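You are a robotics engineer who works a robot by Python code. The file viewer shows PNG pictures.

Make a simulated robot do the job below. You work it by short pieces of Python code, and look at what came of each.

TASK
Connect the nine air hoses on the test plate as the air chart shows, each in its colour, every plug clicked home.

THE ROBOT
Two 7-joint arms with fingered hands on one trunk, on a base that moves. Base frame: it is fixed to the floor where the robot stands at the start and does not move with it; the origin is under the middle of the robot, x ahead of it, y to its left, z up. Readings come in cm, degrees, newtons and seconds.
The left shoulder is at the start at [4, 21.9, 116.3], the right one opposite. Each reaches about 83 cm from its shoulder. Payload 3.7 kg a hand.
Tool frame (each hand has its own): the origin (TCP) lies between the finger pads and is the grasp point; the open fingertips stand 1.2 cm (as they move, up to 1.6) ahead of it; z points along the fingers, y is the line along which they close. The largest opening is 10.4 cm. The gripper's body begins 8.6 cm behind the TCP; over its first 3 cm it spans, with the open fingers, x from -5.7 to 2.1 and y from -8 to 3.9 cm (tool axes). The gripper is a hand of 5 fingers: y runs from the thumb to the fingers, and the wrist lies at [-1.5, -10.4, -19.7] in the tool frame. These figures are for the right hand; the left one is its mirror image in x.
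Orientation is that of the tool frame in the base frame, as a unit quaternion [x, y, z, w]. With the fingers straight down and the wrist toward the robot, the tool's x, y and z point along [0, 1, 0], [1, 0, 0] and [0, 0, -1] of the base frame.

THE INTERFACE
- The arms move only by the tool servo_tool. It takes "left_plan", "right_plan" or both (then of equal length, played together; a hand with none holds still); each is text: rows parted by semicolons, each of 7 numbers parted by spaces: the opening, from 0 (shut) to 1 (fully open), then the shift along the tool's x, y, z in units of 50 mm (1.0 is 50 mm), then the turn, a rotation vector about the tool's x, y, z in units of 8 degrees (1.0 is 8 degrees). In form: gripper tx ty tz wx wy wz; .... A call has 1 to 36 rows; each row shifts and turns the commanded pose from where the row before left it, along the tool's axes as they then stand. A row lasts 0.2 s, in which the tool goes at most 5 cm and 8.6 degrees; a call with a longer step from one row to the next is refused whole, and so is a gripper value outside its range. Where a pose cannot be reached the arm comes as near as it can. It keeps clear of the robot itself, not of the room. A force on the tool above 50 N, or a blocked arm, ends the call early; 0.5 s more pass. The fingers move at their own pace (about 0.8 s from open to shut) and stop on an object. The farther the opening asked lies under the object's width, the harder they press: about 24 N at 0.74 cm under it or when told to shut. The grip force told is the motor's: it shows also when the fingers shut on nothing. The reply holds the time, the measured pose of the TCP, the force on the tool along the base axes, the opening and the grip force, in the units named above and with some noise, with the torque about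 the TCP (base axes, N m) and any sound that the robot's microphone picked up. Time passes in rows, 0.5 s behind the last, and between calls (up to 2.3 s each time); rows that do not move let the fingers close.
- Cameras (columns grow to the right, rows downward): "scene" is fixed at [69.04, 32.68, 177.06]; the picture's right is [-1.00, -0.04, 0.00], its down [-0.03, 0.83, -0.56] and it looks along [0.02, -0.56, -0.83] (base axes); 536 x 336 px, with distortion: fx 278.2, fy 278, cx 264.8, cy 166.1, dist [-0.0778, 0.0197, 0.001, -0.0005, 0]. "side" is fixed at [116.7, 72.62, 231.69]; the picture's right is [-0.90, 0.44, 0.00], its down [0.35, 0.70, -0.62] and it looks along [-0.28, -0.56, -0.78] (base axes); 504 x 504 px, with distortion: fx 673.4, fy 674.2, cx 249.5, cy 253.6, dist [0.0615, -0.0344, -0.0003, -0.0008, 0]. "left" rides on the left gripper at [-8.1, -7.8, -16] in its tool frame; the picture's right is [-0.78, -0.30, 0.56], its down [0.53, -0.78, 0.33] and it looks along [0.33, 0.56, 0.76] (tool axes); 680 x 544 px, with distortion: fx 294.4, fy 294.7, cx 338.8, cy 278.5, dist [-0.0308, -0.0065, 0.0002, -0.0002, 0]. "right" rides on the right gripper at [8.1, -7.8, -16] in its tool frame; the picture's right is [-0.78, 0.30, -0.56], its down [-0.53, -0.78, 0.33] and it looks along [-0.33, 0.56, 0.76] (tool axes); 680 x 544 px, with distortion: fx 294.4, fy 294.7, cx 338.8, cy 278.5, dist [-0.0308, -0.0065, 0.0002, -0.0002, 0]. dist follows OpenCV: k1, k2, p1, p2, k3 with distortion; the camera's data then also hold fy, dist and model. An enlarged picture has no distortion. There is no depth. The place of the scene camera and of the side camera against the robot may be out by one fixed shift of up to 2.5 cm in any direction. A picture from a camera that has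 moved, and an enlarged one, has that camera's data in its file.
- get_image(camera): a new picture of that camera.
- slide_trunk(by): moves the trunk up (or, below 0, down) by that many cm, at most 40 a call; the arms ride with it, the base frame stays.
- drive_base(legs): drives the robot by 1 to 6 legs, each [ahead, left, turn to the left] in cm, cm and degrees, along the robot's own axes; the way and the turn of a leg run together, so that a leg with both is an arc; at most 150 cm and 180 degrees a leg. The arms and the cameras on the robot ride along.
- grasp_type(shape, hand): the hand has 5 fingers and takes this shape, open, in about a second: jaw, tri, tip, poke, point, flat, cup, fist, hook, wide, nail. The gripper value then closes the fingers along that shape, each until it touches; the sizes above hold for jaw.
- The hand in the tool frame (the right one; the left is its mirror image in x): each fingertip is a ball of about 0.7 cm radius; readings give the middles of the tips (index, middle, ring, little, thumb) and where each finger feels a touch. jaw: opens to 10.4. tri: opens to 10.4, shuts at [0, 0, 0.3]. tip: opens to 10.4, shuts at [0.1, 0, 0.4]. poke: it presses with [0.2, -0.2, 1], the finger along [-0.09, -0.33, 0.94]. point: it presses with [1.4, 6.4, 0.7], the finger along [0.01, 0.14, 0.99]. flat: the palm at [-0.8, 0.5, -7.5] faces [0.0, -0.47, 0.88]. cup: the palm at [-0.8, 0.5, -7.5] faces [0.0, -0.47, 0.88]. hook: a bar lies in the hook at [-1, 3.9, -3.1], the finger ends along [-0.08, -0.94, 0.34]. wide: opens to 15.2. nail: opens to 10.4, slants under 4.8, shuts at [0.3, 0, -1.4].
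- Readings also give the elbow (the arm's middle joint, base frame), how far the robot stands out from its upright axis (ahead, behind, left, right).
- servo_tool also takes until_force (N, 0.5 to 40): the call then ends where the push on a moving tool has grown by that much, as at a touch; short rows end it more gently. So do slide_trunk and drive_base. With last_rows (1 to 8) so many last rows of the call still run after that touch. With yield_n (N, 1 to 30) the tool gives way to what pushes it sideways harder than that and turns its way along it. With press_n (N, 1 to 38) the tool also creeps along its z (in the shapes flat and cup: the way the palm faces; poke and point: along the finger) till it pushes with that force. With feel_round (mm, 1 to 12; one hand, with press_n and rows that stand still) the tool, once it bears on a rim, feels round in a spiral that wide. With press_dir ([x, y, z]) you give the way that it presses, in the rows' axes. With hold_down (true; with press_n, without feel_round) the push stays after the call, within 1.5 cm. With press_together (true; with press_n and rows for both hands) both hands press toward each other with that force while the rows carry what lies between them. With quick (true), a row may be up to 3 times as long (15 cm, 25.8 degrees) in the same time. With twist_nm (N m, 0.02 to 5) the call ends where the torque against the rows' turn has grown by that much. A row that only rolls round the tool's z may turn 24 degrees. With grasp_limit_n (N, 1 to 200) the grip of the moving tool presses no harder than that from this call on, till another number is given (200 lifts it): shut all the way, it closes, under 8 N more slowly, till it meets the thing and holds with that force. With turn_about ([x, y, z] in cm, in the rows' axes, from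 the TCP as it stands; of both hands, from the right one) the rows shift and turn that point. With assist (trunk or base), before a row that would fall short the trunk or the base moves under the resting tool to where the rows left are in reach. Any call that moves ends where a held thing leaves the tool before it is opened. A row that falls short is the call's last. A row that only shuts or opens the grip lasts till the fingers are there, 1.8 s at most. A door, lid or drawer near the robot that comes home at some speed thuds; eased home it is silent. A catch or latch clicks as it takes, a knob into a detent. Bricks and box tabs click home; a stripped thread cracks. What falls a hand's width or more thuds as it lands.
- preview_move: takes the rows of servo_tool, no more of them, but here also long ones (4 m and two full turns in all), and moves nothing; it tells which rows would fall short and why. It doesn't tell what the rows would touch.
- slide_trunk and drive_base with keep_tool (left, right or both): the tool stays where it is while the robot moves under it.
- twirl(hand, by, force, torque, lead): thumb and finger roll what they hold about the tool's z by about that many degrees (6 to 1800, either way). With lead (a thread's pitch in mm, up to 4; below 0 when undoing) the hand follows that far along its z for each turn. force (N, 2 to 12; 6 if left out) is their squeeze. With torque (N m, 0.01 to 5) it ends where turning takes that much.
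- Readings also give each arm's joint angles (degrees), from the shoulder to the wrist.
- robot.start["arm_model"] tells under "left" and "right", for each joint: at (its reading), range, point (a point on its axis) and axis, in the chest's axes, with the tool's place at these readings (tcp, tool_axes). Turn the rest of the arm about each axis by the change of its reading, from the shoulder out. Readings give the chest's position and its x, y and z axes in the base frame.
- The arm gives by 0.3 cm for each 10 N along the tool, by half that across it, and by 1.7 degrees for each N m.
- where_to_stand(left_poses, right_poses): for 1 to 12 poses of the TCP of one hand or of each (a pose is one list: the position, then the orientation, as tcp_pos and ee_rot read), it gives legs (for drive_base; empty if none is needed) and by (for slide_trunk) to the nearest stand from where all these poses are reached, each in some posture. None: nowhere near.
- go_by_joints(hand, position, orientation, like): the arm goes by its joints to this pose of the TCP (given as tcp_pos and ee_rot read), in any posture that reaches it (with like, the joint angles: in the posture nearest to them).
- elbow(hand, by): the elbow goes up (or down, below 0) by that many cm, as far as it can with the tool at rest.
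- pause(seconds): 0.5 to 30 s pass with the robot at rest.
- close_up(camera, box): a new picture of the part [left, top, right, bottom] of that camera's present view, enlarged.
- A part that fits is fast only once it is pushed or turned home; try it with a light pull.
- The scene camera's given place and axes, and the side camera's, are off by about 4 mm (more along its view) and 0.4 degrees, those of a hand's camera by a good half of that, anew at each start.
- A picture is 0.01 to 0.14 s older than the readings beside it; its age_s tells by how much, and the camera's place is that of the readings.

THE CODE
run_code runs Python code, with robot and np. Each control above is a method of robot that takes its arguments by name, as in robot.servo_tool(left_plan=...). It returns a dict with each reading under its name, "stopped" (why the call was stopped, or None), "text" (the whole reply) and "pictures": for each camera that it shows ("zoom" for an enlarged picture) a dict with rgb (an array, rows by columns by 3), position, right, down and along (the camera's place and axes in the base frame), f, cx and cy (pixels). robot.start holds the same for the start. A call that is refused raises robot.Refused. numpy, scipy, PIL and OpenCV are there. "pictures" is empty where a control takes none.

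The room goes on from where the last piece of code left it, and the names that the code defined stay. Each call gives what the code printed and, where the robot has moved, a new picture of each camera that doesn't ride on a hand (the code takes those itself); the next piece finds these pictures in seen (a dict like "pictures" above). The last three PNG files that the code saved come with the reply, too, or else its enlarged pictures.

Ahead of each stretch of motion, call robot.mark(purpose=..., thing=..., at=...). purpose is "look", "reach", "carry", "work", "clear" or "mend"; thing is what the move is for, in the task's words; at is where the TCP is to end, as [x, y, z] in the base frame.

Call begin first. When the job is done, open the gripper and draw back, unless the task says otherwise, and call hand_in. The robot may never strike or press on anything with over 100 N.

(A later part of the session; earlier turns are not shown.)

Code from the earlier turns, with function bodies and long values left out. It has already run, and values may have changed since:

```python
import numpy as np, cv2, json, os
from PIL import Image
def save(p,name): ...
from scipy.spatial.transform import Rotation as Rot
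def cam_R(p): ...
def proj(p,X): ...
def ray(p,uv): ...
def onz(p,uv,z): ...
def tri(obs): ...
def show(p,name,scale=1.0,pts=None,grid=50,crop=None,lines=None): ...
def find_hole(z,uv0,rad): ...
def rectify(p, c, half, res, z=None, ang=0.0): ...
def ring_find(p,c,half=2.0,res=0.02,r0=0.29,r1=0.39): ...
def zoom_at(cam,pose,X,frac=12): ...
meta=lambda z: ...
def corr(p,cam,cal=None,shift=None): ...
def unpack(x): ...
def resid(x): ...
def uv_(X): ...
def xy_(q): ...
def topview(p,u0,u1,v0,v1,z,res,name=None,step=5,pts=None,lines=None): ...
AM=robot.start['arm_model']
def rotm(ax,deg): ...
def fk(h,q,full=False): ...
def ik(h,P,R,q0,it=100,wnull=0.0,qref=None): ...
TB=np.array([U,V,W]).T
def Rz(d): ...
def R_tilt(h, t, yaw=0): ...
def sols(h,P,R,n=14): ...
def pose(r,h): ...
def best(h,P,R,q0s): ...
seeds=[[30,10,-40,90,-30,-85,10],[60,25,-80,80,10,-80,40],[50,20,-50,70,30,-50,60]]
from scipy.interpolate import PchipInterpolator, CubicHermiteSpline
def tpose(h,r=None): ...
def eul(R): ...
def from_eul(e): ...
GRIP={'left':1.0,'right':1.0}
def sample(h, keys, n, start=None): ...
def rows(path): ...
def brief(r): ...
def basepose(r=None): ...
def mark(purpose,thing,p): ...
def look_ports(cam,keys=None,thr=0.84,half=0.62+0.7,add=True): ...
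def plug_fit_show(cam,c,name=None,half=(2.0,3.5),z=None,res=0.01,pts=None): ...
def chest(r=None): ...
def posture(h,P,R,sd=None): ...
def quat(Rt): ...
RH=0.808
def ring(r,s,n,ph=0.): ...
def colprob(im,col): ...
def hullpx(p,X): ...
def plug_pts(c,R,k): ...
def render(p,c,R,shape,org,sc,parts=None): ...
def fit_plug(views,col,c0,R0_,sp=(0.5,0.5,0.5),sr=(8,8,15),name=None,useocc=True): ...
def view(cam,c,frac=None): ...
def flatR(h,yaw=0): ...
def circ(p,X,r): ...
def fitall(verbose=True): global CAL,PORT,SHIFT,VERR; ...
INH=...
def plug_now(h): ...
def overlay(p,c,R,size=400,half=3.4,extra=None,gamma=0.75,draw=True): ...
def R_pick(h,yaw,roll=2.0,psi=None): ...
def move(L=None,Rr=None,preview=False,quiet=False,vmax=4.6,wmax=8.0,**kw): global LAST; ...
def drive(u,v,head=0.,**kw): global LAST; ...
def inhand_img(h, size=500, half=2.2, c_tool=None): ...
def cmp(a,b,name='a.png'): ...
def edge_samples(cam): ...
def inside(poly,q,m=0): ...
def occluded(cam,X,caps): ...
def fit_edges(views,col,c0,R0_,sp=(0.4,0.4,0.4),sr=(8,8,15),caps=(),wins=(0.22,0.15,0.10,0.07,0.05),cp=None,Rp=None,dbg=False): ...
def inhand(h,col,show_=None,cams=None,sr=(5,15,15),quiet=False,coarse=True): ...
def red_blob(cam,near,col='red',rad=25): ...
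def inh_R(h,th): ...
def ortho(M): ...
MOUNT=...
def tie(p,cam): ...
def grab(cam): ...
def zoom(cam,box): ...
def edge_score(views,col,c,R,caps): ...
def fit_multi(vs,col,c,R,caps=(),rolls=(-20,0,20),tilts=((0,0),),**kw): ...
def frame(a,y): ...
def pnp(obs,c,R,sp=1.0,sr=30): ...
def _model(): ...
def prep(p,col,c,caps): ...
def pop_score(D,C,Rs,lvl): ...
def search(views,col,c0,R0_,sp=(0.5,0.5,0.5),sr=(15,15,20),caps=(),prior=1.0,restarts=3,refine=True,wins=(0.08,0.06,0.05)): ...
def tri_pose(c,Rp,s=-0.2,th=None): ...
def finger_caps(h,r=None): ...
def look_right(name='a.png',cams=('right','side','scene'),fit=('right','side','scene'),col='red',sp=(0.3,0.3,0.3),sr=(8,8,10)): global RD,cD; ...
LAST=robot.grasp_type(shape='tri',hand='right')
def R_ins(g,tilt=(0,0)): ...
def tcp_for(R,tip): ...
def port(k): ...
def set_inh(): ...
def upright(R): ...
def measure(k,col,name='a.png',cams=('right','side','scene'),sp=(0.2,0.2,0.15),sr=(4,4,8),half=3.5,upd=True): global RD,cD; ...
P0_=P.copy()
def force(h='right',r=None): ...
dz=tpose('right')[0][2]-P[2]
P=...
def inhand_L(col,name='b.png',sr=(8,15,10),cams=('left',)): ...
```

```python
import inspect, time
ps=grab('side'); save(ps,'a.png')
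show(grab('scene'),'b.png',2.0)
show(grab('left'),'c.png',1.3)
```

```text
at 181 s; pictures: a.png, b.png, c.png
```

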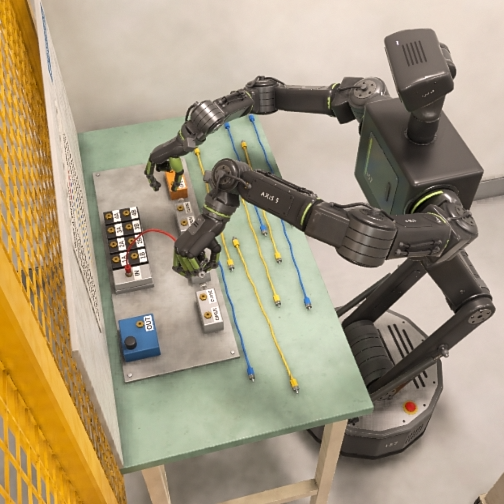

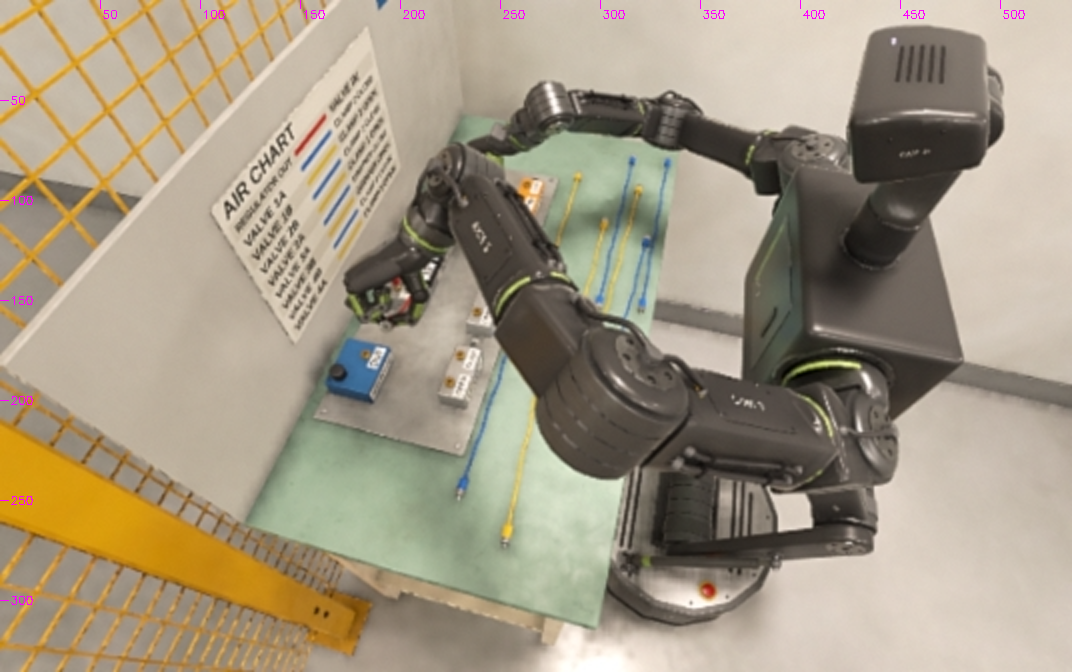

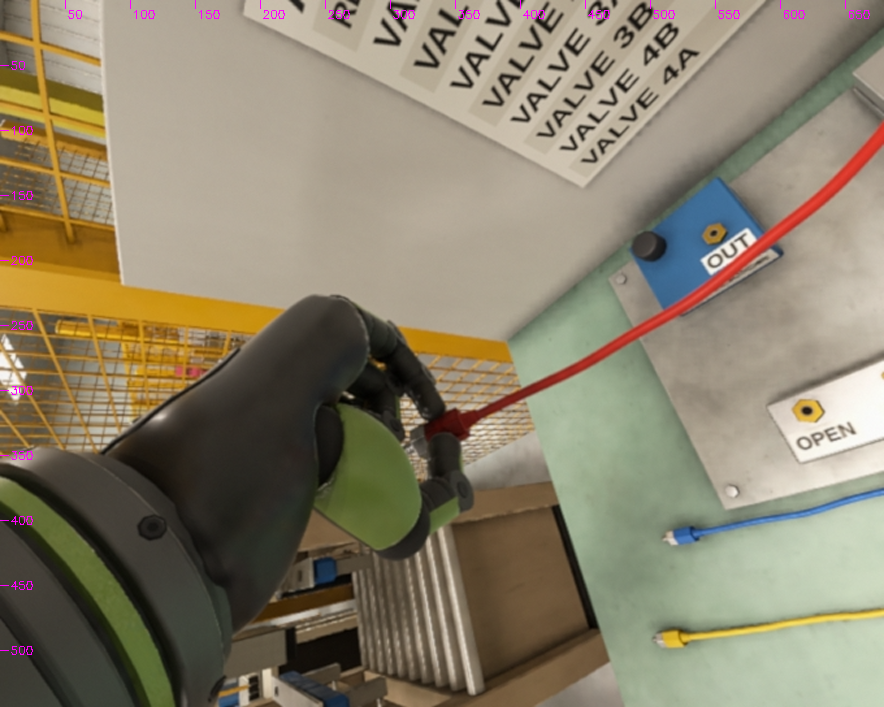

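```python
print(np.array(LAST['left_fingertips']),LAST['left_grip_width'])
print(np.array(LAST['right_fingertips']),LAST['right_grip_width'])
inhand_L('red',name='b.png',cams=('left','scene','side'))
print(LAST['text'])
```

```text
[[-0.29  1.12 -1.41]
 [ 0.91 -0.28 -5.92]
 [ 2.62 -0.49 -6.58]
 [ 3.72 -0.47 -7.06]
 [-0.33 -1.11 -1.42]] 0.88
[[ 0.73  2.03  0.39]
 [-0.82  2.18  0.45]
 [-2.52 -0.78 -5.66]
 [-3.59 -0.79 -6.17]
 [ 0.   -2.17  0.31]] 2.97
scores [68.2, 68.1] edges 184 inliers 155
left in hand [-0.47  0.09 -0.66] theta 103.4 swivel -4.5 axis [-0.21  0.76  0.62]
time_s: 181.2
left_tcp_pos: [88.75, -6.71, 118.18]
left_ee_rot: [0.705, 0.676, 0.156, -0.148]
left_force: [0.0, 0.6, 0.3]
left_ft_torque: [-0.03, 0.0, 0.0]
left_grip_width: 0.88
left_gripper_force: 10.3
left_shape: nail
left_fingertips: [[-0.29, 1.12, -1.41], [0.91, -0.28, -5.92], [2.62, -0.49, -6.58], [3.72, -0.47, -7.06], [-0.33, -1.11, -1.42]]
left_touch: [[-0.07, 0.59, -0.95], -, -, -, [-0.29, -0.72, -1.12]]
left_joint angles: [126.6, 21.7, -115.6, 85.3, 80.7, -87.2, 58.2]
left_elbow: [63.88, 13.02, 138.44]
right_tcp_pos: [81.85, -46.24, 105.37]
right_ee_rot: [0.886, 0.443, 0.124, -0.062]
right_force: [-0.1, 0.1, 0.3]
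right_ft_torque: [-0.03, -0.01, -0.03]
right_grip_width: 2.97
right_gripper_force: 0.1
right_shape: tri
right_fingertips: [[0.73, 2.03, 0.39], [-0.82, 2.18, 0.45], [-2.52, -0.78, -5.66], [-3.59, -0.79, -6.17], [0.0, -2.17, 0.31]]
right_joint angles: [63.9, 43.7, -48.3, 102.3, 43.9, -89.2, 72.3]
right_elbow: [46.58, -59.69, 111.91]
left joints allow a turn about the tool's z of: [110.0, -80.0]
right joints allow a turn about the tool's z of: [130.0, -150.0]
trunk travel left (down, up): [-45.1, 2.1]
robot x, y, heading: [29.41, -12.35, -11.5]
stands out: [63.0, 30.5, 39.5, 50.7]
chest position: [29.77, -12.77, 121.36]
chest axes: [[0.9799, -0.1994, -0.003], [0.1994, 0.9799, 0.0007], [0.0028, -0.0013, 1.0]]
stops so far: 2
at 181 s; pictures: b.png
```

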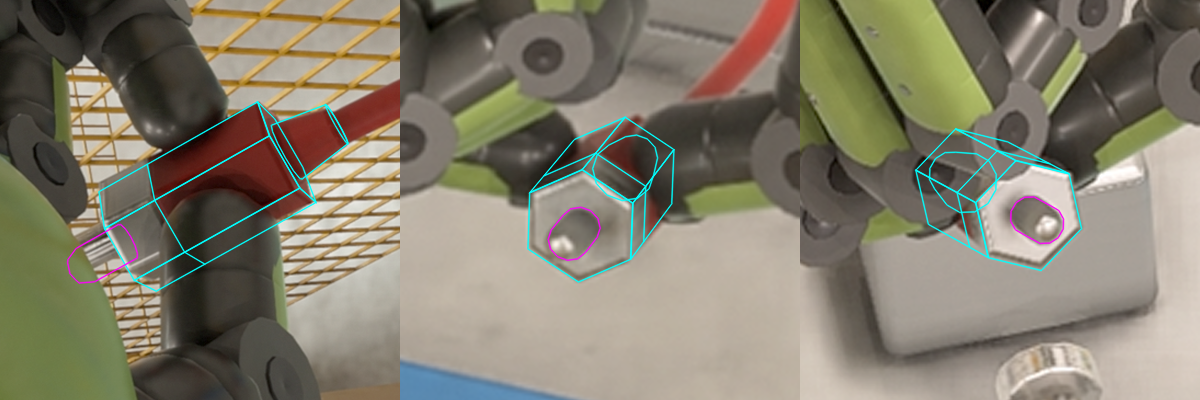

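```python
def L_for(H,g,a=(0,0,-1.)):
    # left tool pose that puts its plug's centre at H, tip along a, fingers pointing to azimuth g
    aL=INH['left'][1][:,2]
    R=frame(a,Rz(g)@[1,0,0])@frame(aL,[0,0,1.]).T
    return np.asarray(H,float)-R@INH['left'][0],R
def segd(a0,a1,b0,b1):
    t=np.linspace(0,1,25)[:,None]; A=a0+t*(a1-a0); B=b0+t*(b1-b0); return np.linalg.norm(A[:,None]-B[None],axis=2).min()
for H,g in [((84,-22,106),-35),((84,-18,106),-45),((82,-16,106),-55),((82,-13,108),-65),((84,-20,110),-45)]:
    PL,RL=L_for(H,g); Rp=frame([0,0,-1.],Rz(g)@[1,0,0]); T,RR=tri_pose(np.array(H,float),Rp,s=-0.5)
    print(H,g,'L',eul(RL).round(),posture('left',PL,RL),'\n   R',eul(RR).round(),posture('right',T,RR))
    move(L=[(20,PL,RL,None)],Rr=[(20,T,RR,None)],preview=True)
```

```text
(84, -22, 106) -35 L [-106.  -76. -161.] None 
   R [-35.  15.   0.] (np.float64(26.34281113091022), array([ 98.11,  44.24, -91.85, 114.21,  57.35, -88.66, 110.75]), array([ 27.69, -42.46,   3.51]))
Traceback (most recent call last):
  File "code99", line 12, in <module>
    move(L=[(20,PL,RL,None)],Rr=[(20,T,RR,None)],preview=True)
    ~~~~^^^^^^^^^^^^^^^^^^^^^^^^^^^^^^^^^^^^^^^^^^^^^^^^^^^^^^
  File "code41", line 13, in move
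    if n>36: raise Exception('too many rows')
             ^^^^^^^^^^^^^^^^^^^^^^^^^^^^^^^^
Exception: too many rows
at 181 s; pictures: none, as the robot has not moved
```

```python
print(seeds); print(AM['left']['range'],AM['right']['range'])
def sample(h,keys,n,start=None):
    P,R=tpose(h) if start is None else start
    T=[0]; Ps=[P]; Rs=[R]; G=[GRIP[h]]
    for (t,p,r_,g) in keys:
        T.append(t); Ps.append(Ps[-1] if p is None else np.asarray(p,float)); Rs.append(Rs[-1] if r_ is None else r_); G.append(G[-1] if g is None else g)
    T=np.array(T,float); Q=Rot.from_matrix(np.array(Rs)).as_quat()
    for i in range(1,len(Q)):
        if Q[i]@Q[i-1]<0: Q[i]*=-1
    Rm=Rot.from_quat(Q.mean(0)/np.linalg.norm(Q.mean(0)))
    Y=np.c_[np.array(Ps),(Rot.from_quat(Q)*Rm.inv()).as_rotvec()]
    d=PchipInterpolator(T,Y).derivative()(T) if len(T)>2 else np.zeros_like(Y); d[0]=0; d[-1]=0
    f=CubicHermiteSpline(T,Y,d); ts=np.minimum(np.arange(n+1),T[-1])
    Ys=f(ts); return [(y[:3],(Rot.from_rotvec(y[3:])*Rm).as_matrix(),float(np.interp(t,T,G))) for y,t in zip(Ys,ts)]
def postures(h,P,R,n=14,ch=None):
    c,A=chest() if ch is None else ch; lo,hi=np.array(AM[h]['range']).T; rg=np.random.default_rng(0)
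    sd=[np.array(LAST[h+'_joint angles'])]+[lo+(hi-lo)*(0.15+0.7*rg.random(7)) for _ in range(n)]
    out=[]
    for q0 in sd:
        q,e,a=ik(h,A.T@(TB@P-c),A.T@TB@R,q0,80,0.6)
        if e<0.1 and a<0.5: out.append((round(float(np.minimum(q-lo,hi-q).min())),q.round(),(TB.T@(c+A@fk(h,q,True)[2][3])).round()))
    return sorted(out,key=lambda o:-o[0])
for H,g in [((84,-22,106),-35),((84,-18,106),-45),((82,-16,106),-55),((82,-13,108),-65),((84,-13,110),-80)]:
    PL,RL=L_for(H,g); Rp=frame([0,0,-1.],Rz(g)@[1,0,0]); T,RR=tri_pose(np.array(H,float),Rp,s=-0.5)
    print(H,g,'L',postures('left',PL,RL)[:2],'\n   R',postures('right',T,RR)[:1])
```

```text
[[30, 10, -40, 90, -30, -85, 10], [60, 25, -80, 80, 10, -80, 40], [50, 20, -50, 70, 30, -50, 60]]
[[-66.0, 170.0], [-23.0, 147.0], [-147.0, 147.0], [2.0, 144.0], [-164.0, 164.0], [-115.0, 115.0], [-172.0, 172.0]] [[-66.0, 170.0], [-23.0, 147.0], [-147.0, 147.0], [2.0, 144.0], [-164.0, 164.0], [-115.0, 115.0], [-172.0, 172.0]]
(84, -22, 106) -35 L [(11, array([  64.,  -12., -106.,   75.,  -34.,  -99., -161.]), array([ 63.,   8., 108.])), (11, array([  64.,  -12., -106.,   75.,  -34.,  -99., -161.]), array([ 63.,   8., 108.]))] 
   R [(30, array([ 107.,   44., -102.,  114., -119.,   83.,  -66.]), array([ 60., -48., 128.]))]
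(84, -18, 106) -45 L [(20, array([ 27.,  -3., -61.,  89., 106.,  55.,  -3.]), array([50., 13., 94.])), (19, array([ 25.,  -4., -59.,  89., 104.,  53.,  -4.]), array([50., 12., 93.]))] 
   R [(28, array([ 112.,   31., -109.,  110., -113.,   87.,  -50.]), array([ 62., -42., 131.]))]
(82, -16, 106) -55 L [(29, array([ 23.,   6., -58.,  99., 111.,  43.,  -4.]), array([49., 18., 93.])), (18, array([  69.,   10., -111.,   99.,  -42.,  -85., -154.]), array([ 65.,  20., 110.]))] 
   R [(25, array([ 117.,   23., -113.,  109., -105.,   90.,  -36.]), array([ 63., -38., 134.]))]
(82, -13, 108) -65 L [(38, array([ 33.,  20., -64., 106., 122.,  39.,   2.]), array([53., 25., 96.])), (24, array([  73.,   21., -111.,  106.,  -47.,  -72., -148.]), array([ 64.,  26., 112.]))] 
   R [(22, array([ 121.,   13., -115.,  100.,  -94.,   93.,  -28.]), array([ 63., -33., 137.]))]
(84, -13, 110) -80 L [(43, array([ 50.,  28., -74., 101., 118.,  27.,  27.]), array([ 58.,  29., 103.])), (36, array([  71.,   28., -101.,  101.,  -60.,  -45., -136.]), array([ 62.,  30., 112.]))] 
   R [(17, array([ 122.,    6., -117.,   86.,  -85.,   98.,  -25.]), array([ 63., -29., 137.]))]
at 181 s; pictures: none, as the robot has not moved
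```

```python
for H,g in [((83,-16,107),-52),((83,-14,108),-58)]:
    H=np.array(H,float); PL,RL=L_for(H,g); Rp=frame([0,0,-1.],Rz(g)@[1,0,0]); T,RR=tri_pose(H,Rp,s=-0.5)
    pre=T-RR[:,0]*7+[0,0,3.5]
    print(H,g,PL,T,pre)
    move(L=[(22,PL,RL,None),(30,PL,RL,None)],Rr=[(22,pre,RR,0.25),(30,T,RR,None)],preview=True)
```

```text
[ 83. -16. 107.] -52 [ 83.42 -16.62 106.69] [ 82.88 -15.99 107.85] [ 77.55 -20.16 109.54]
33 rows: every row is in reach
[ 83. -14. 108.] -58 [ 83.36 -14.67 107.69] [ 82.88 -13.98 108.85] [ 77.14 -17.56 110.54]
33 rows: every row is in reach
at 181 s; pictures: scene, side
```

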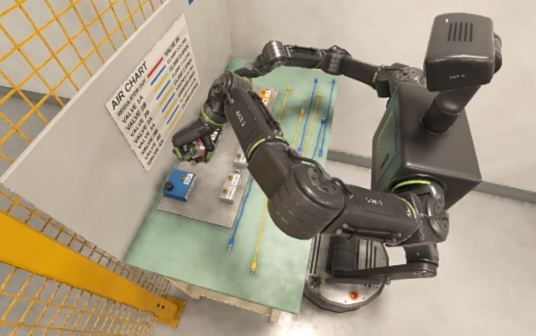

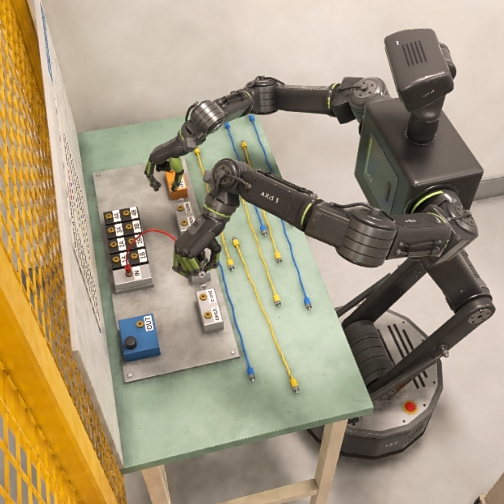

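```python
H=np.array([83,-15,110.]); g=-55
PL,RL=L_for(H,g); Rp=frame([0,0,-1.],Rz(g)@[1,0,0]); T,RR=tri_pose(H,Rp,s=-0.5)
xr=Rz(g)@[0,1,0]; pre=T-xr*6.5+[0,0,3.5]
KL=[(22,PL,RL,None)]; KR=[(12,pre-xr*4+[1,-3,1],R_tilt('right',-15,-42),0.25),(22,pre,RR,0.25)]
if move(L=KL,Rr=KR,preview=True):
    mark('carry','red hose plug, to the right hand',PL)
    move(L=KL,Rr=KR)
    cD,RD=plug_now('left')
    look_right(name='a.png',cams=('left','right','side','scene'),fit=('left','right','side'),sp=(0.2,0.2,0.2),sr=(15,15,10))
    save(grab('right'),'b.png')
```

```text
25 rows: every row is in reach
t=186.6 stopped=None
 l P[ 83.31 -15.54 109.51] e[-125.6  -75.8 -161.4] F[ 0.4  0.6 -0.4] w=0.90 gf=10.9 q[ 33  11 -64 104 -57 -51 172]
 r P[ 77.79 -18.69 114.23] e[-55.5  15.    0.1] F[-1.1  0.2 -1. ] w=2.80 gf=0.0 q[ 112   32  -91  116   76 -110  139]
  | left_touch: [[-0.24, 0.59, -1.02], -, -, -, [-0.06, -0.7, -1.02]]
  | left joints allow a turn about the tool's z of: [10.0, -120.0]
  | right joints allow a turn about the tool's z of: [70.0, -290.0]
  | stops so far: 2
scores [77.7, 77.7] edges 187 inliers 154
plug [ 82.8  -14.75 109.78] [ 0.08  0.03 -1.  ] in hand [ 4.99 -0.4   5.95] [-0.18  0.03  0.98] tips in plug frame [array([-1.58, -5.49, -4.54]), array([-1.37, -7.02, -4.38]), array([ 2.53, -5.53, -4.7 ])]
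at 187 s; pictures: scene, side, a.png, b.png
```

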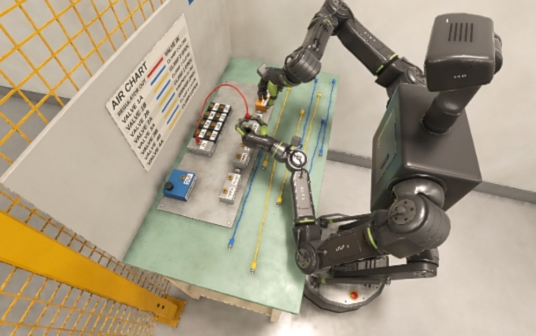

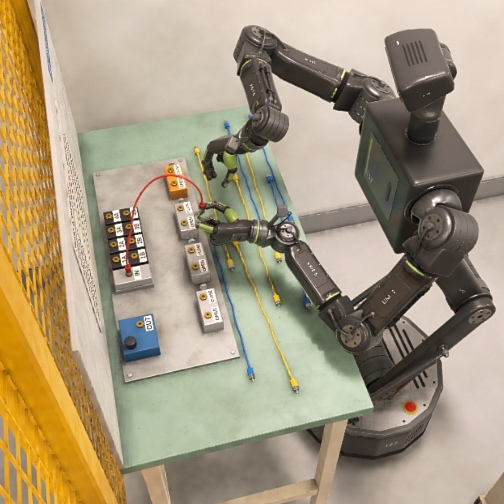

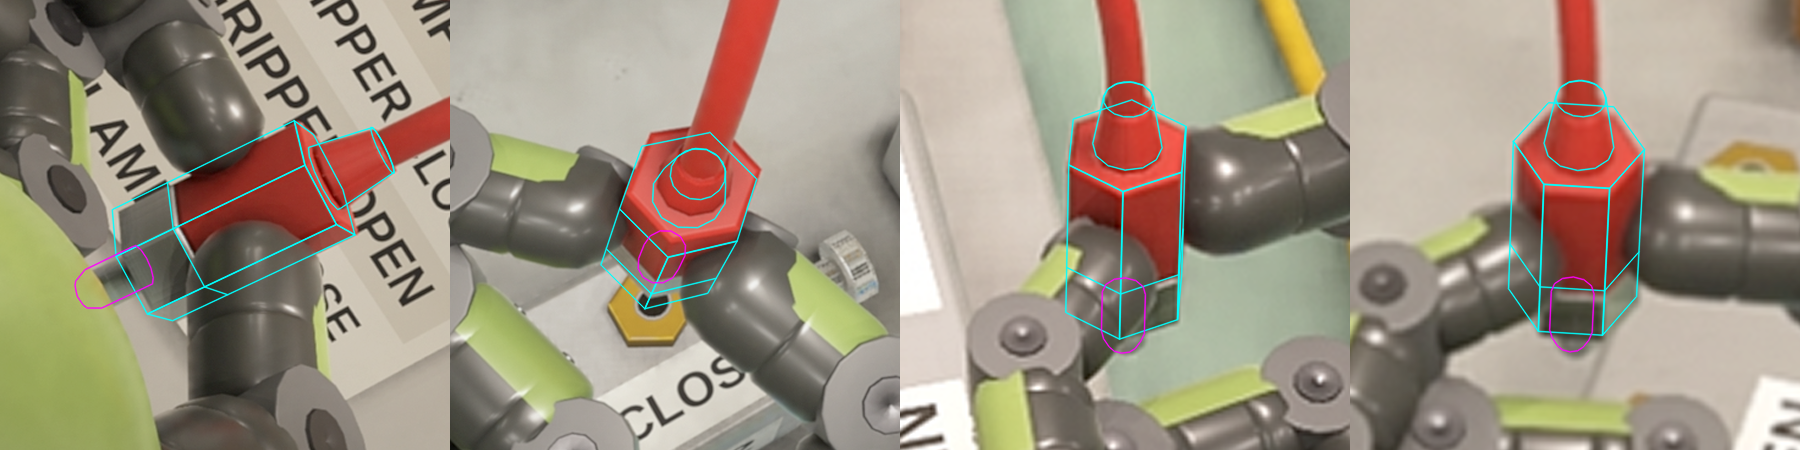

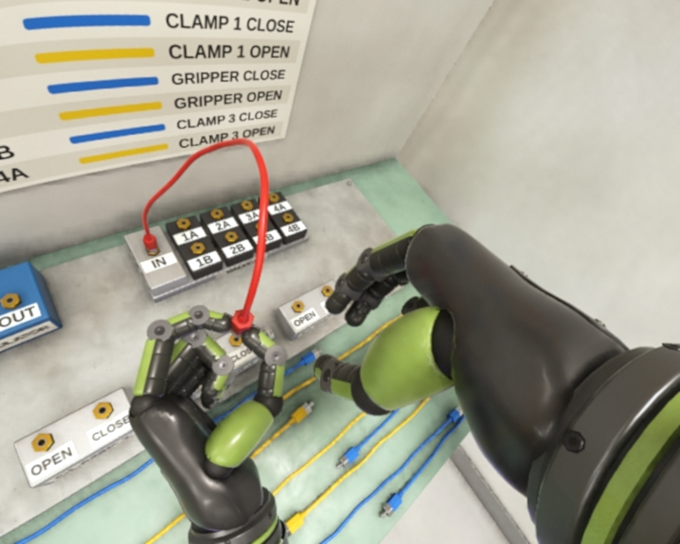

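```python
print(RD, ring(RH,0,6))
PLm,RLm=tpose('left'); print('left in hand',RLm.T@(cD-PLm),RLm.T@RD[:,2],'tips',[RD.T@(PLm+RLm@np.array(LAST['left_fingertips'][i])-cD) for i in (0,4)])
def hand_frame(RD,g):
    # plug frame for the right hand: y on the flat nearest to azimuth g
    ns=[RD@Rz(60*k)@[1,0,0] for k in range(6)]; n=max(ns,key=lambda n:n@(Rz(g)@[1,0,0])); return frame(RD[:,2],n)
def rcaps(P,R,w):
    y=w/2+0.7; di=np.array([0,0.55,-0.83]); dt=np.array([0,-0.42,-0.9])
    ft=[np.array([0.73,y-0.15,0.39]),np.array([-0.82,y,0.45]),np.array([0,-y,0.31])]
    return [(P+R@ft[0],P+R@(ft[0]+2.2*di),0.72),(P+R@ft[1],P+R@(ft[1]+2.2*di),0.72),(P+R@ft[2],P+R@(ft[2]+2.6*dt),0.8)]
def gap(P,R,w):
    return np.array([[segd(a[0],a[1],b[0],b[1])-a[2]-b[2] for b in finger_caps('left')] for a in rcaps(P,R,w)])
Rp=hand_frame(RD,-55); print(np.degrees(np.arctan2(Rp[1,1],Rp[0,1])))
for s in(-0.45,-0.55,-0.65):
    T,RR=tri_pose(cD,Rp,s=s)
    print(s,T,eul(RR),'closed',gap(T,RR,1.4).ravel(),'open',gap(T,RR,2.6).ravel(), 'half',gap(T,RR,2.0).ravel())
```

```text
[[-0.7   0.71  0.08]
 [ 0.72  0.7   0.03]
 [-0.04  0.08 -1.  ]] [[ 0.81  0.    0.  ]
 [ 0.4   0.7   0.  ]
 [-0.4   0.7   0.  ]
 [-0.81  0.    0.  ]
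 [-0.4  -0.7   0.  ]
 [ 0.4  -0.7   0.  ]]
left in hand [-0.47  0.08 -0.85] [ 0.98  0.   -0.21] tips [array([0.54, 1.  , 0.22]), array([ 0.69, -1.1 ,  0.26])]
-45.81108503878318
-0.45 [ 82.62 -14.78 110.56] [-45.05  19.32  -2.3 ] closed [ 0.48  1.17  1.15  0.51  0.04 -0.11] open [1.03 1.61 1.61 1.09 0.46 0.27] half [0.75 1.38 1.37 0.8  0.24 0.07]
-0.55 [ 82.61 -14.78 110.66] [-45.05  19.32  -2.3 ] closed [ 0.52  1.2   1.17  0.53  0.09 -0.06] open [1.06 1.63 1.62 1.11 0.5  0.31] half [0.79 1.41 1.39 0.82 0.28 0.11]
-0.65 [ 82.6  -14.79 110.76] [-45.05  19.32  -2.3 ] closed [ 0.57  1.24  1.19  0.55  0.14 -0.  ] open [1.1  1.67 1.64 1.13 0.54 0.36] half [0.83 1.44 1.41 0.84 0.33 0.16]
at 187 s; pictures: none, as the robot has not moved
```

```python
Rp=frame(RD[:,2],Rz(-50)@[1,0,0]); T,RR=tri_pose(cD,Rp,s=-0.55)
up=-RD[:,2]; P0=tpose('right')[0]
mark('reach','red hose plug in the left hand',T)
move(Rr=[(5,T+up*2.6-RR[:,0]*1.6,RR,0.25),(9,T+up*1.6,RR,0.25)])
look_right(name='a.png',cams=('left','right','side','scene'),fit=('right','side','scene'),sp=(0.2,0.2,0.2),sr=(8,8,10))
save(grab('right'),'b.png')
```

```text
t=188.7 stopped=None
 l P[ 83.32 -15.53 109.5 ] e[-126.3  -75.8 -162.1] F[0.5 0.4 0. ] w=0.90 gf=10.4 q[ 33  11 -64 104 -58 -51 173]
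 r P[ 82.45 -14.75 112.32] e[-49.5  19.7  -2.1] F[ 0.7  0.2 -0.1] w=2.80 gf=0.0 q[ 113   26 -100  110   69  -98  138]
  | left_touch: [[-0.15, 0.6, -1.0], -, -, -, [-0.22, -0.71, -0.98]]
  | right joints allow a turn about the tool's z of: [50.0, -100.0]
  | stops so far: 2
scores [77.9, 77.7] edges 187 inliers 153
plug [ 82.81 -14.9  109.54] [ 0.09  0.02 -1.  ] in hand [-0.76  0.24  2.69] [-0.25  0.01  0.97] tips in plug frame [array([-1.79,  0.84, -2.5 ]), array([-1.78, -0.68, -2.22]), array([ 2.28,  0.27, -2.53])]
at 189 s; pictures: scene, side, a.png, b.png
```

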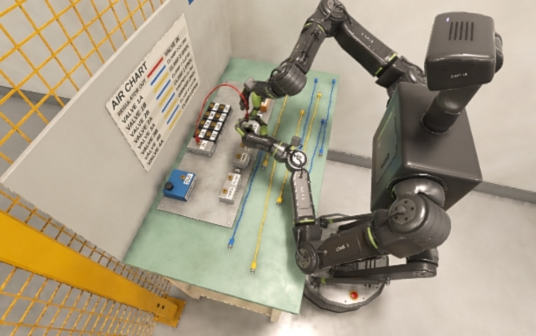

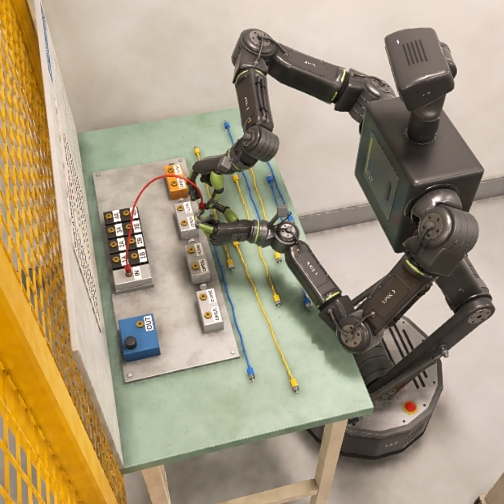

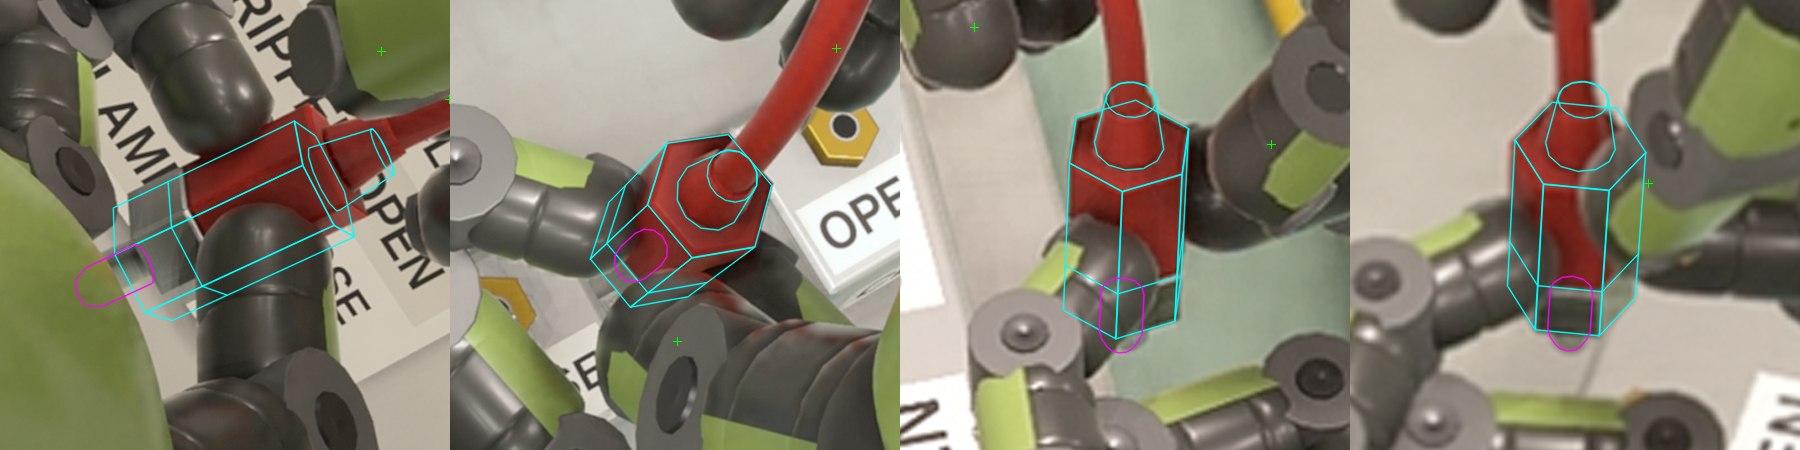

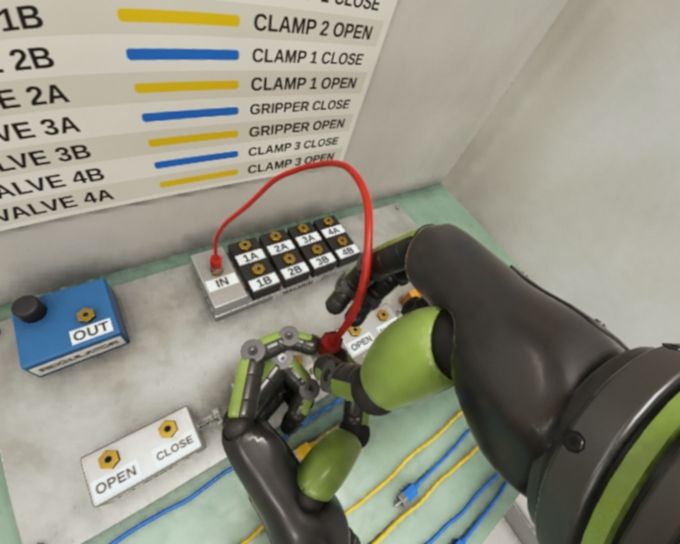

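```python
Rp=frame(RD[:,2],Rz(-48)@[1,0,0]); T,RR=tri_pose(cD+[0,0,0.04],Rp,s=-0.52)
move(Rr=[(4,T,RR,0.22),(5,T,RR,0.22)],grasp_limit_n=7.5)
look_right(name='a.png',cams=('left','right','side','scene'),fit=('right','side','scene'),sp=(0.15,0.15,0.15),sr=(5,5,8))
```

```text
t=190.1 stopped=None
 l P[ 83.33 -15.53 109.5 ] e[-126.3  -75.8 -162.1] F[ 0.  -0.1  0.6] w=0.90 gf=10.8 q[ 33  11 -64 104 -57 -51 172]
 r P[ 82.6  -14.96 110.23] e[-47.1  19.8  -2.6] F[0.4 0.1 0.2] w=2.19 gf=0.0 q[ 112   27 -102  112   66  -95  138]
  | left_touch: [[-0.17, 0.61, -1.04], -, -, -, [-0.13, -0.68, -0.97]]
  | right joints allow a turn about the tool's z of: [50.0, -90.0]
  | stops so far: 2
scores [79.8, 79.7] edges 185 inliers 152
plug [ 82.83 -14.87 109.55] [ 0.09  0.02 -1.  ] in hand [-0.01  0.06  0.72] [-0.27  0.    0.96] tips in plug frame [array([-1.82,  0.63, -0.47]), array([-1.67, -1.04, -0.03]), array([ 1.93, -0.03, -0.31])]
at 190 s; pictures: scene, side, a.png
```

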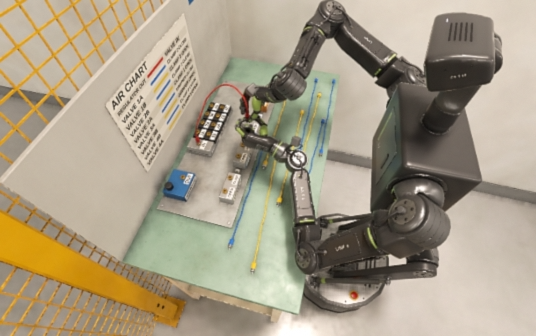

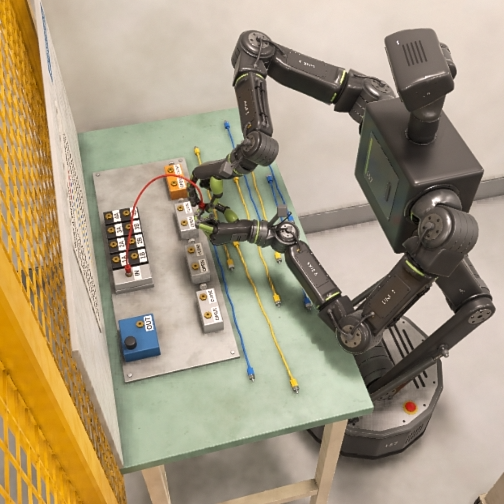

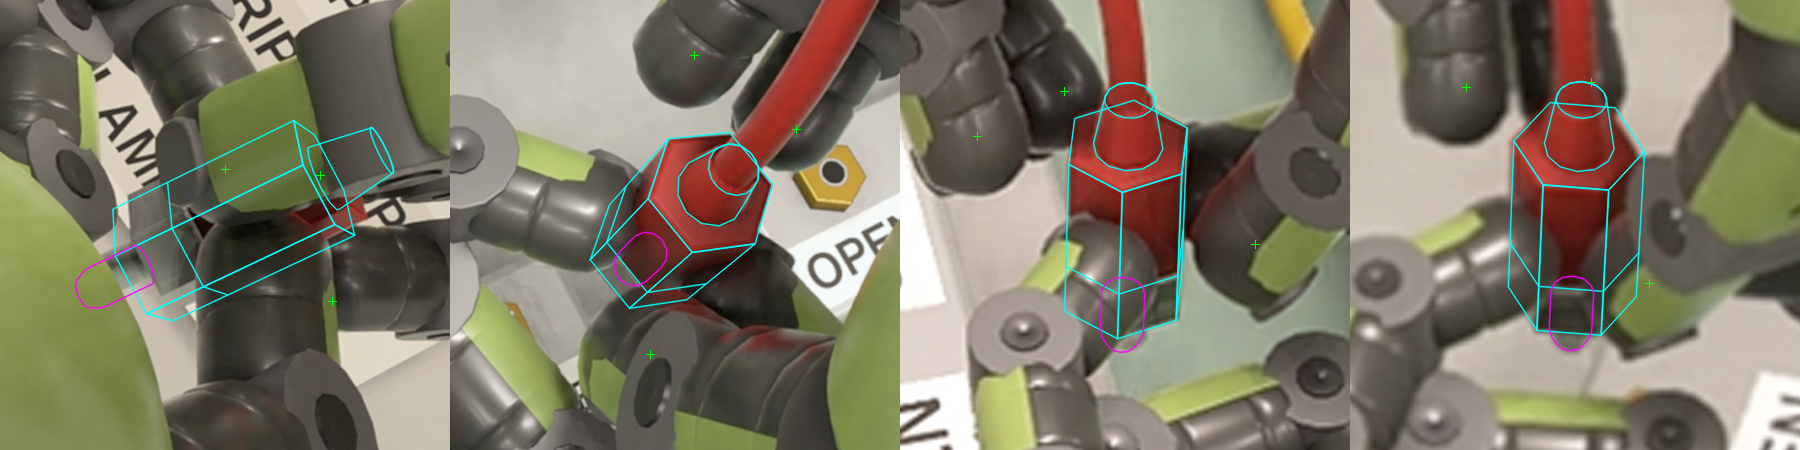

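```python
P,R=tpose('right'); T2=P-RD[:,2]*0.15+RD[:,1]*0.1
move(Rr=[(2,T2,R,0.18),(3,T2,R,0.0),(6,T2,R,0.0)],grasp_limit_n=7.5)
look_right(name='a.png',cams=('left','right','side','scene'),fit=('right','side','scene'),sp=(0.15,0.15,0.15),sr=(5,5,12))
```

```text
t=192.7 stopped=None
 l P[ 83.31 -15.52 109.49] e[-125.8  -76.  -161.6] F[-0.7  1.  -0.2] w=0.89 gf=10.7 q[ 33  11 -64 104 -57 -51 172]
 r P[ 82.7  -14.89 110.63] e[-47.1  19.8  -2.6] F[ 0.9 -0.7 -0.2] w=0.58 gf=5.2 q[ 112   27 -102  112   66  -95  138]
  | left_mean force: [-0.79, 0.86, -0.2]
  | left_touch: [[-0.18, 0.64, -1.0], -, -, -, [-0.27, -0.69, -1.0]]
  | right_mean force: [0.72, -0.72, 0.36]
  | right_touch: [[0.45, 0.43, 0.28], [-0.58, 0.65, 0.51], -, -, [-0.03, -0.83, 0.33]]
  | right joints allow a turn about the tool's z of: [50.0, -90.0]
  | stops so far: 2
scores [40.5, 40.3] edges 98 inliers 76
plug [ 82.8  -14.84 109.56] [ 0.08  0.03 -1.  ] in hand [-0.26 -0.02  1.04] [-0.26 -0.01  0.97] tips in plug frame [array([-0.69,  1.02, -0.95]), array([-1.06, -0.68, -0.44]), array([ 1.35, -0.07, -0.72])]
at 193 s; pictures: scene, side, a.png
```

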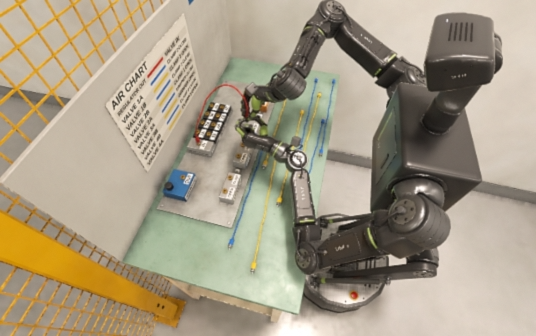

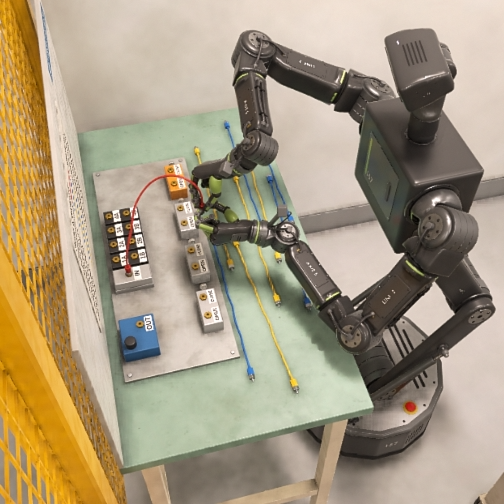

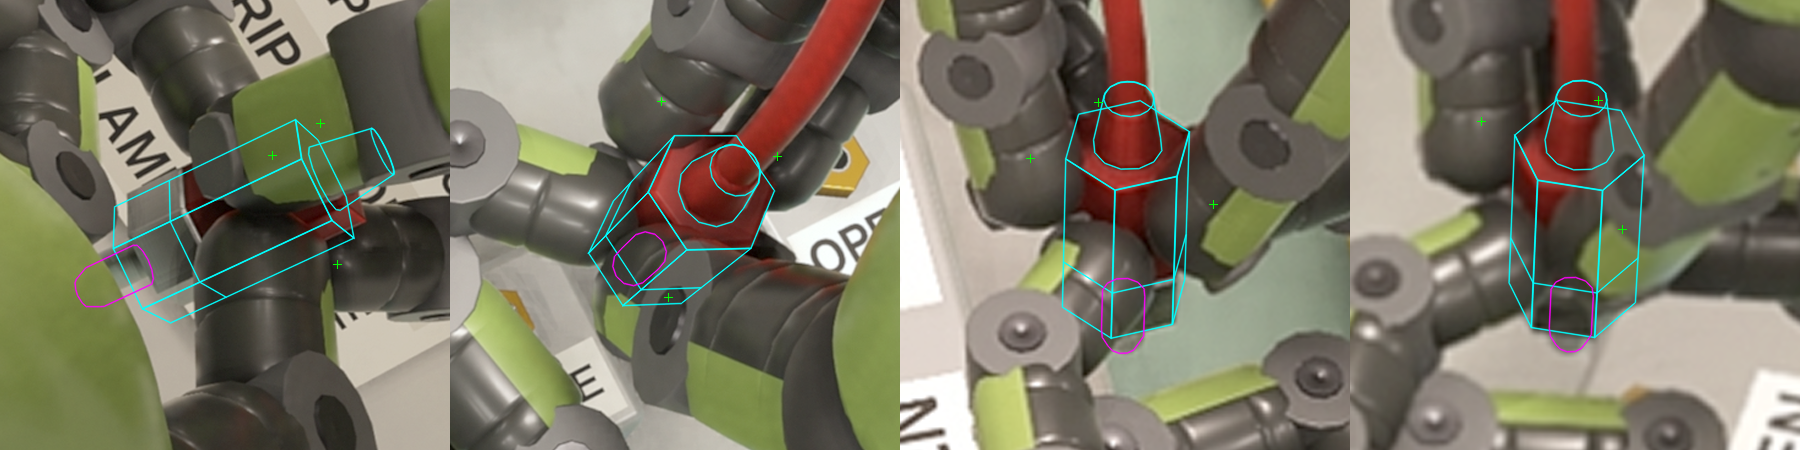

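```python
r=robot.get_image(camera='right'); print([k for k in r.keys()]); print(r['text'])
p=r['pictures']['right']; print(p['position'])
P,R=tpose('right'); print(TB@(P+R@np.array([8.1,-7.8,-16])))
for i in range(4):
    p=robot.get_image(camera='right')['pictures']['right']; print(p['position'])
```

```text
['stopped', 'text', 'taken', 'pictures']
taken
[ 75.3  -23.43 127.94]
[ 75.35 -23.47 128.08]
[ 75.3  -23.43 127.94]
[ 75.3  -23.43 127.94]
[ 75.3  -23.43 127.94]
[ 75.3  -23.43 127.94]
at 193 s; pictures: none, as the robot has not moved
```

```python
print(MOUNT['right'][0], MOUNT['left'][0])
for cam in('right','left'):
    p=grab(cam); print(cam,TB.T@(np.array(p['rep'])-p['position']))
vs=[view(k,cD+[0,0,0.6]) for k in('left','right','side','scene')]
Image.fromarray(np.vstack([np.hstack([overlay(v,cD+[0,0,1],RD,640,2.2,draw=False,gamma=0.6) for v in vs[i:i+2]]) for i in(0,2)])).save('a.png')
print(np.array(LAST['right_fingertips']))
```

```text
[  8.1  -7.8 -16. ] [ -8.1  -7.8 -16. ]
right [-0.06  0.03 -0.14]
left [ 0.01 -0.02 -0.02]
[[ 0.91  0.76  0.38]
 [-0.89  0.98  0.42]
 [-2.51 -0.6  -6.43]
 [-3.73 -0.55 -6.9 ]
 [-0.02 -1.37  0.35]]
at 193 s; pictures: a.png
```

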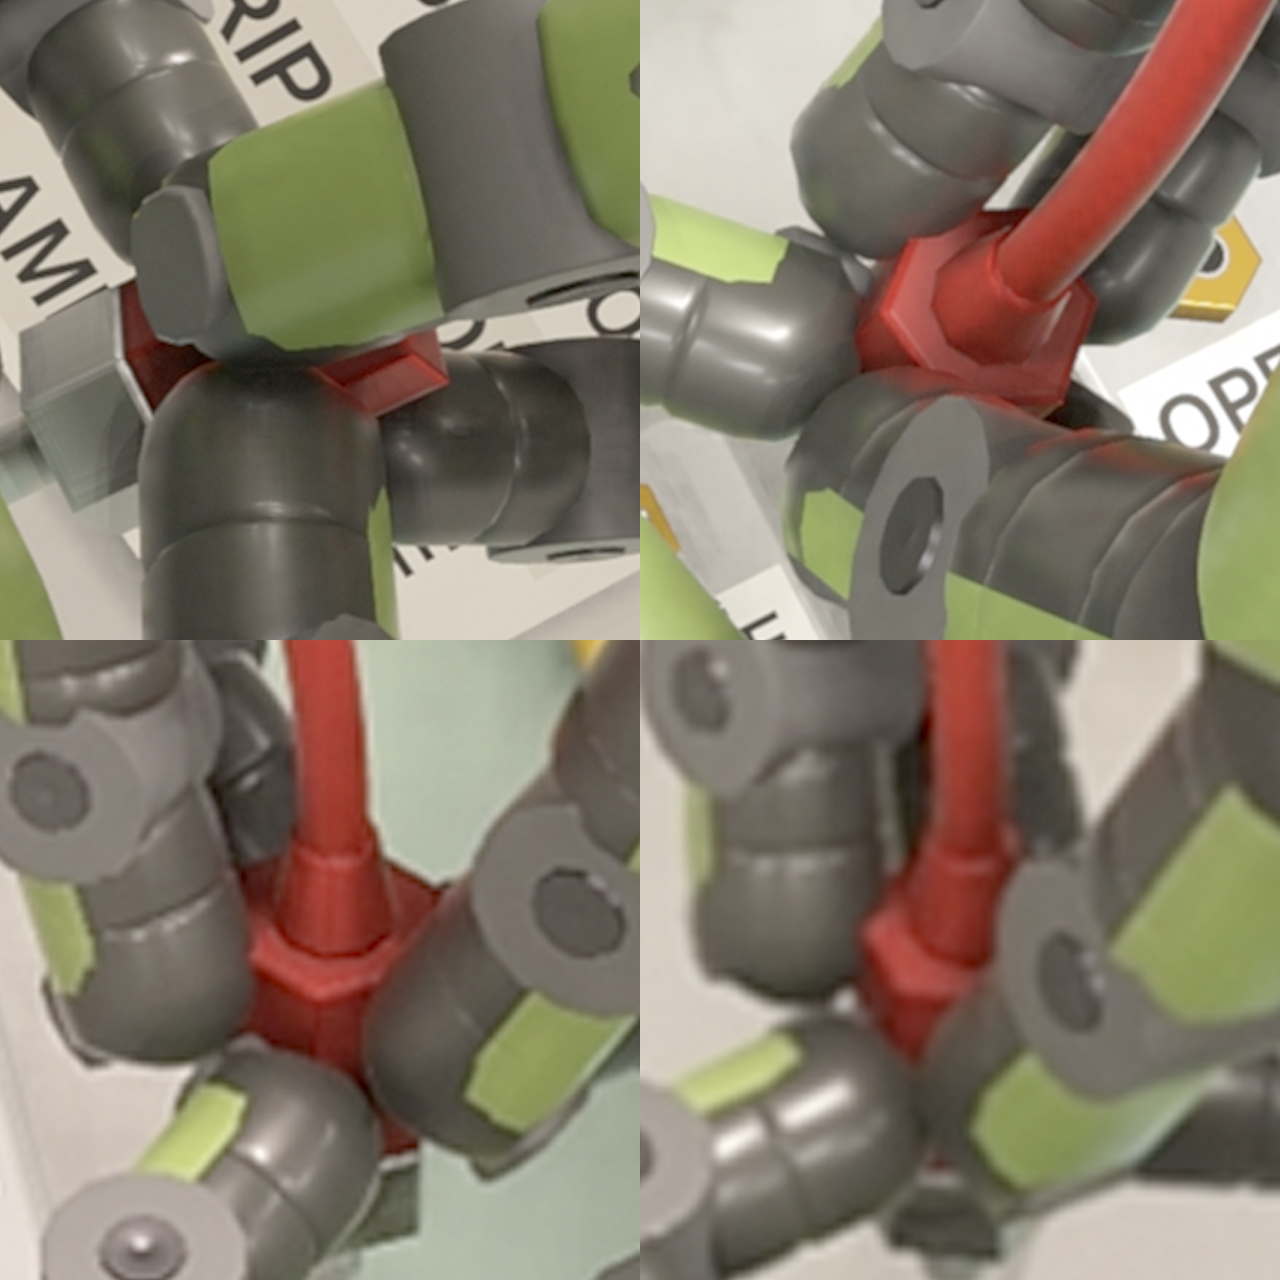

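```python
P,R=tpose('left')
mark('clear','red hose plug',P-R[:,2]*4+[0,0,-1.0])
move(L=[(2,P,R,0.26),(4,P,R,0.26),(8,P-R[:,2]*4+[0,0,-1.0],R,0.26)])
look_right(name='a.png',cams=('right','side','scene'),sp=(0.2,0.2,0.3),sr=(8,8,20))
set_inh()
Ri=R_ins(-55); Tp=tcp_for(Ri,port('OUT')+[0,0,2.5]); print(Tp,eul(Ri))
move(Rr=[(8,[92,-5,110],Ri,None),(16,Tp,Ri,None)],preview=True)
```

```text
t=195.4 stopped=None
 l P[ 81.09 -12.57 107.53] e[-124.6  -75.9 -160.5] F[ 0.  -0.2 -0.1] w=2.68 gf=0.0 q[ 25  14 -60 109 -62 -47 173]
 r P[ 82.7  -14.89 110.62] e[-47.1  19.8  -2.6] F[ 0.1  0.7 -0.3] w=0.58 gf=5.2 q[ 112   27 -102  112   66  -95  138]
  | right_touch: [[0.5, 0.46, 0.28], [-0.53, 0.59, 0.5], -, -, [0.06, -0.82, 0.29]]
  | left joints allow a turn about the tool's z of: [10.0, -130.0]
  | stops so far: 2
scores [78.4, 78.2] edges 157 inliers 134
plug [ 82.76 -14.73 109.67] [ 0.08  0.09 -0.99] in hand [-0.18 -0.12  0.94] [-0.23 -0.06  0.97] tips in plug frame [array([-0.77,  0.99, -0.84]), array([-1.14, -0.74, -0.41]), array([ 1.28, -0.07, -0.54])]
[102.81   2.39  97.75] [-54.23  13.2   -3.35]
16 rows: right hand would fall short: row 12, 13, 14, 15, 16 (row 12: joint 2 at its end (1 is at the shoulder); short by 0.8 cm and 0.0 degrees; no clear posture reaches the last pose from here; it does with the base 20.0 cm ahead and 0.0 to the left; with assist the robot looks for a place from which the rows are in reach)
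at 195 s; pictures: scene, side, a.png
```

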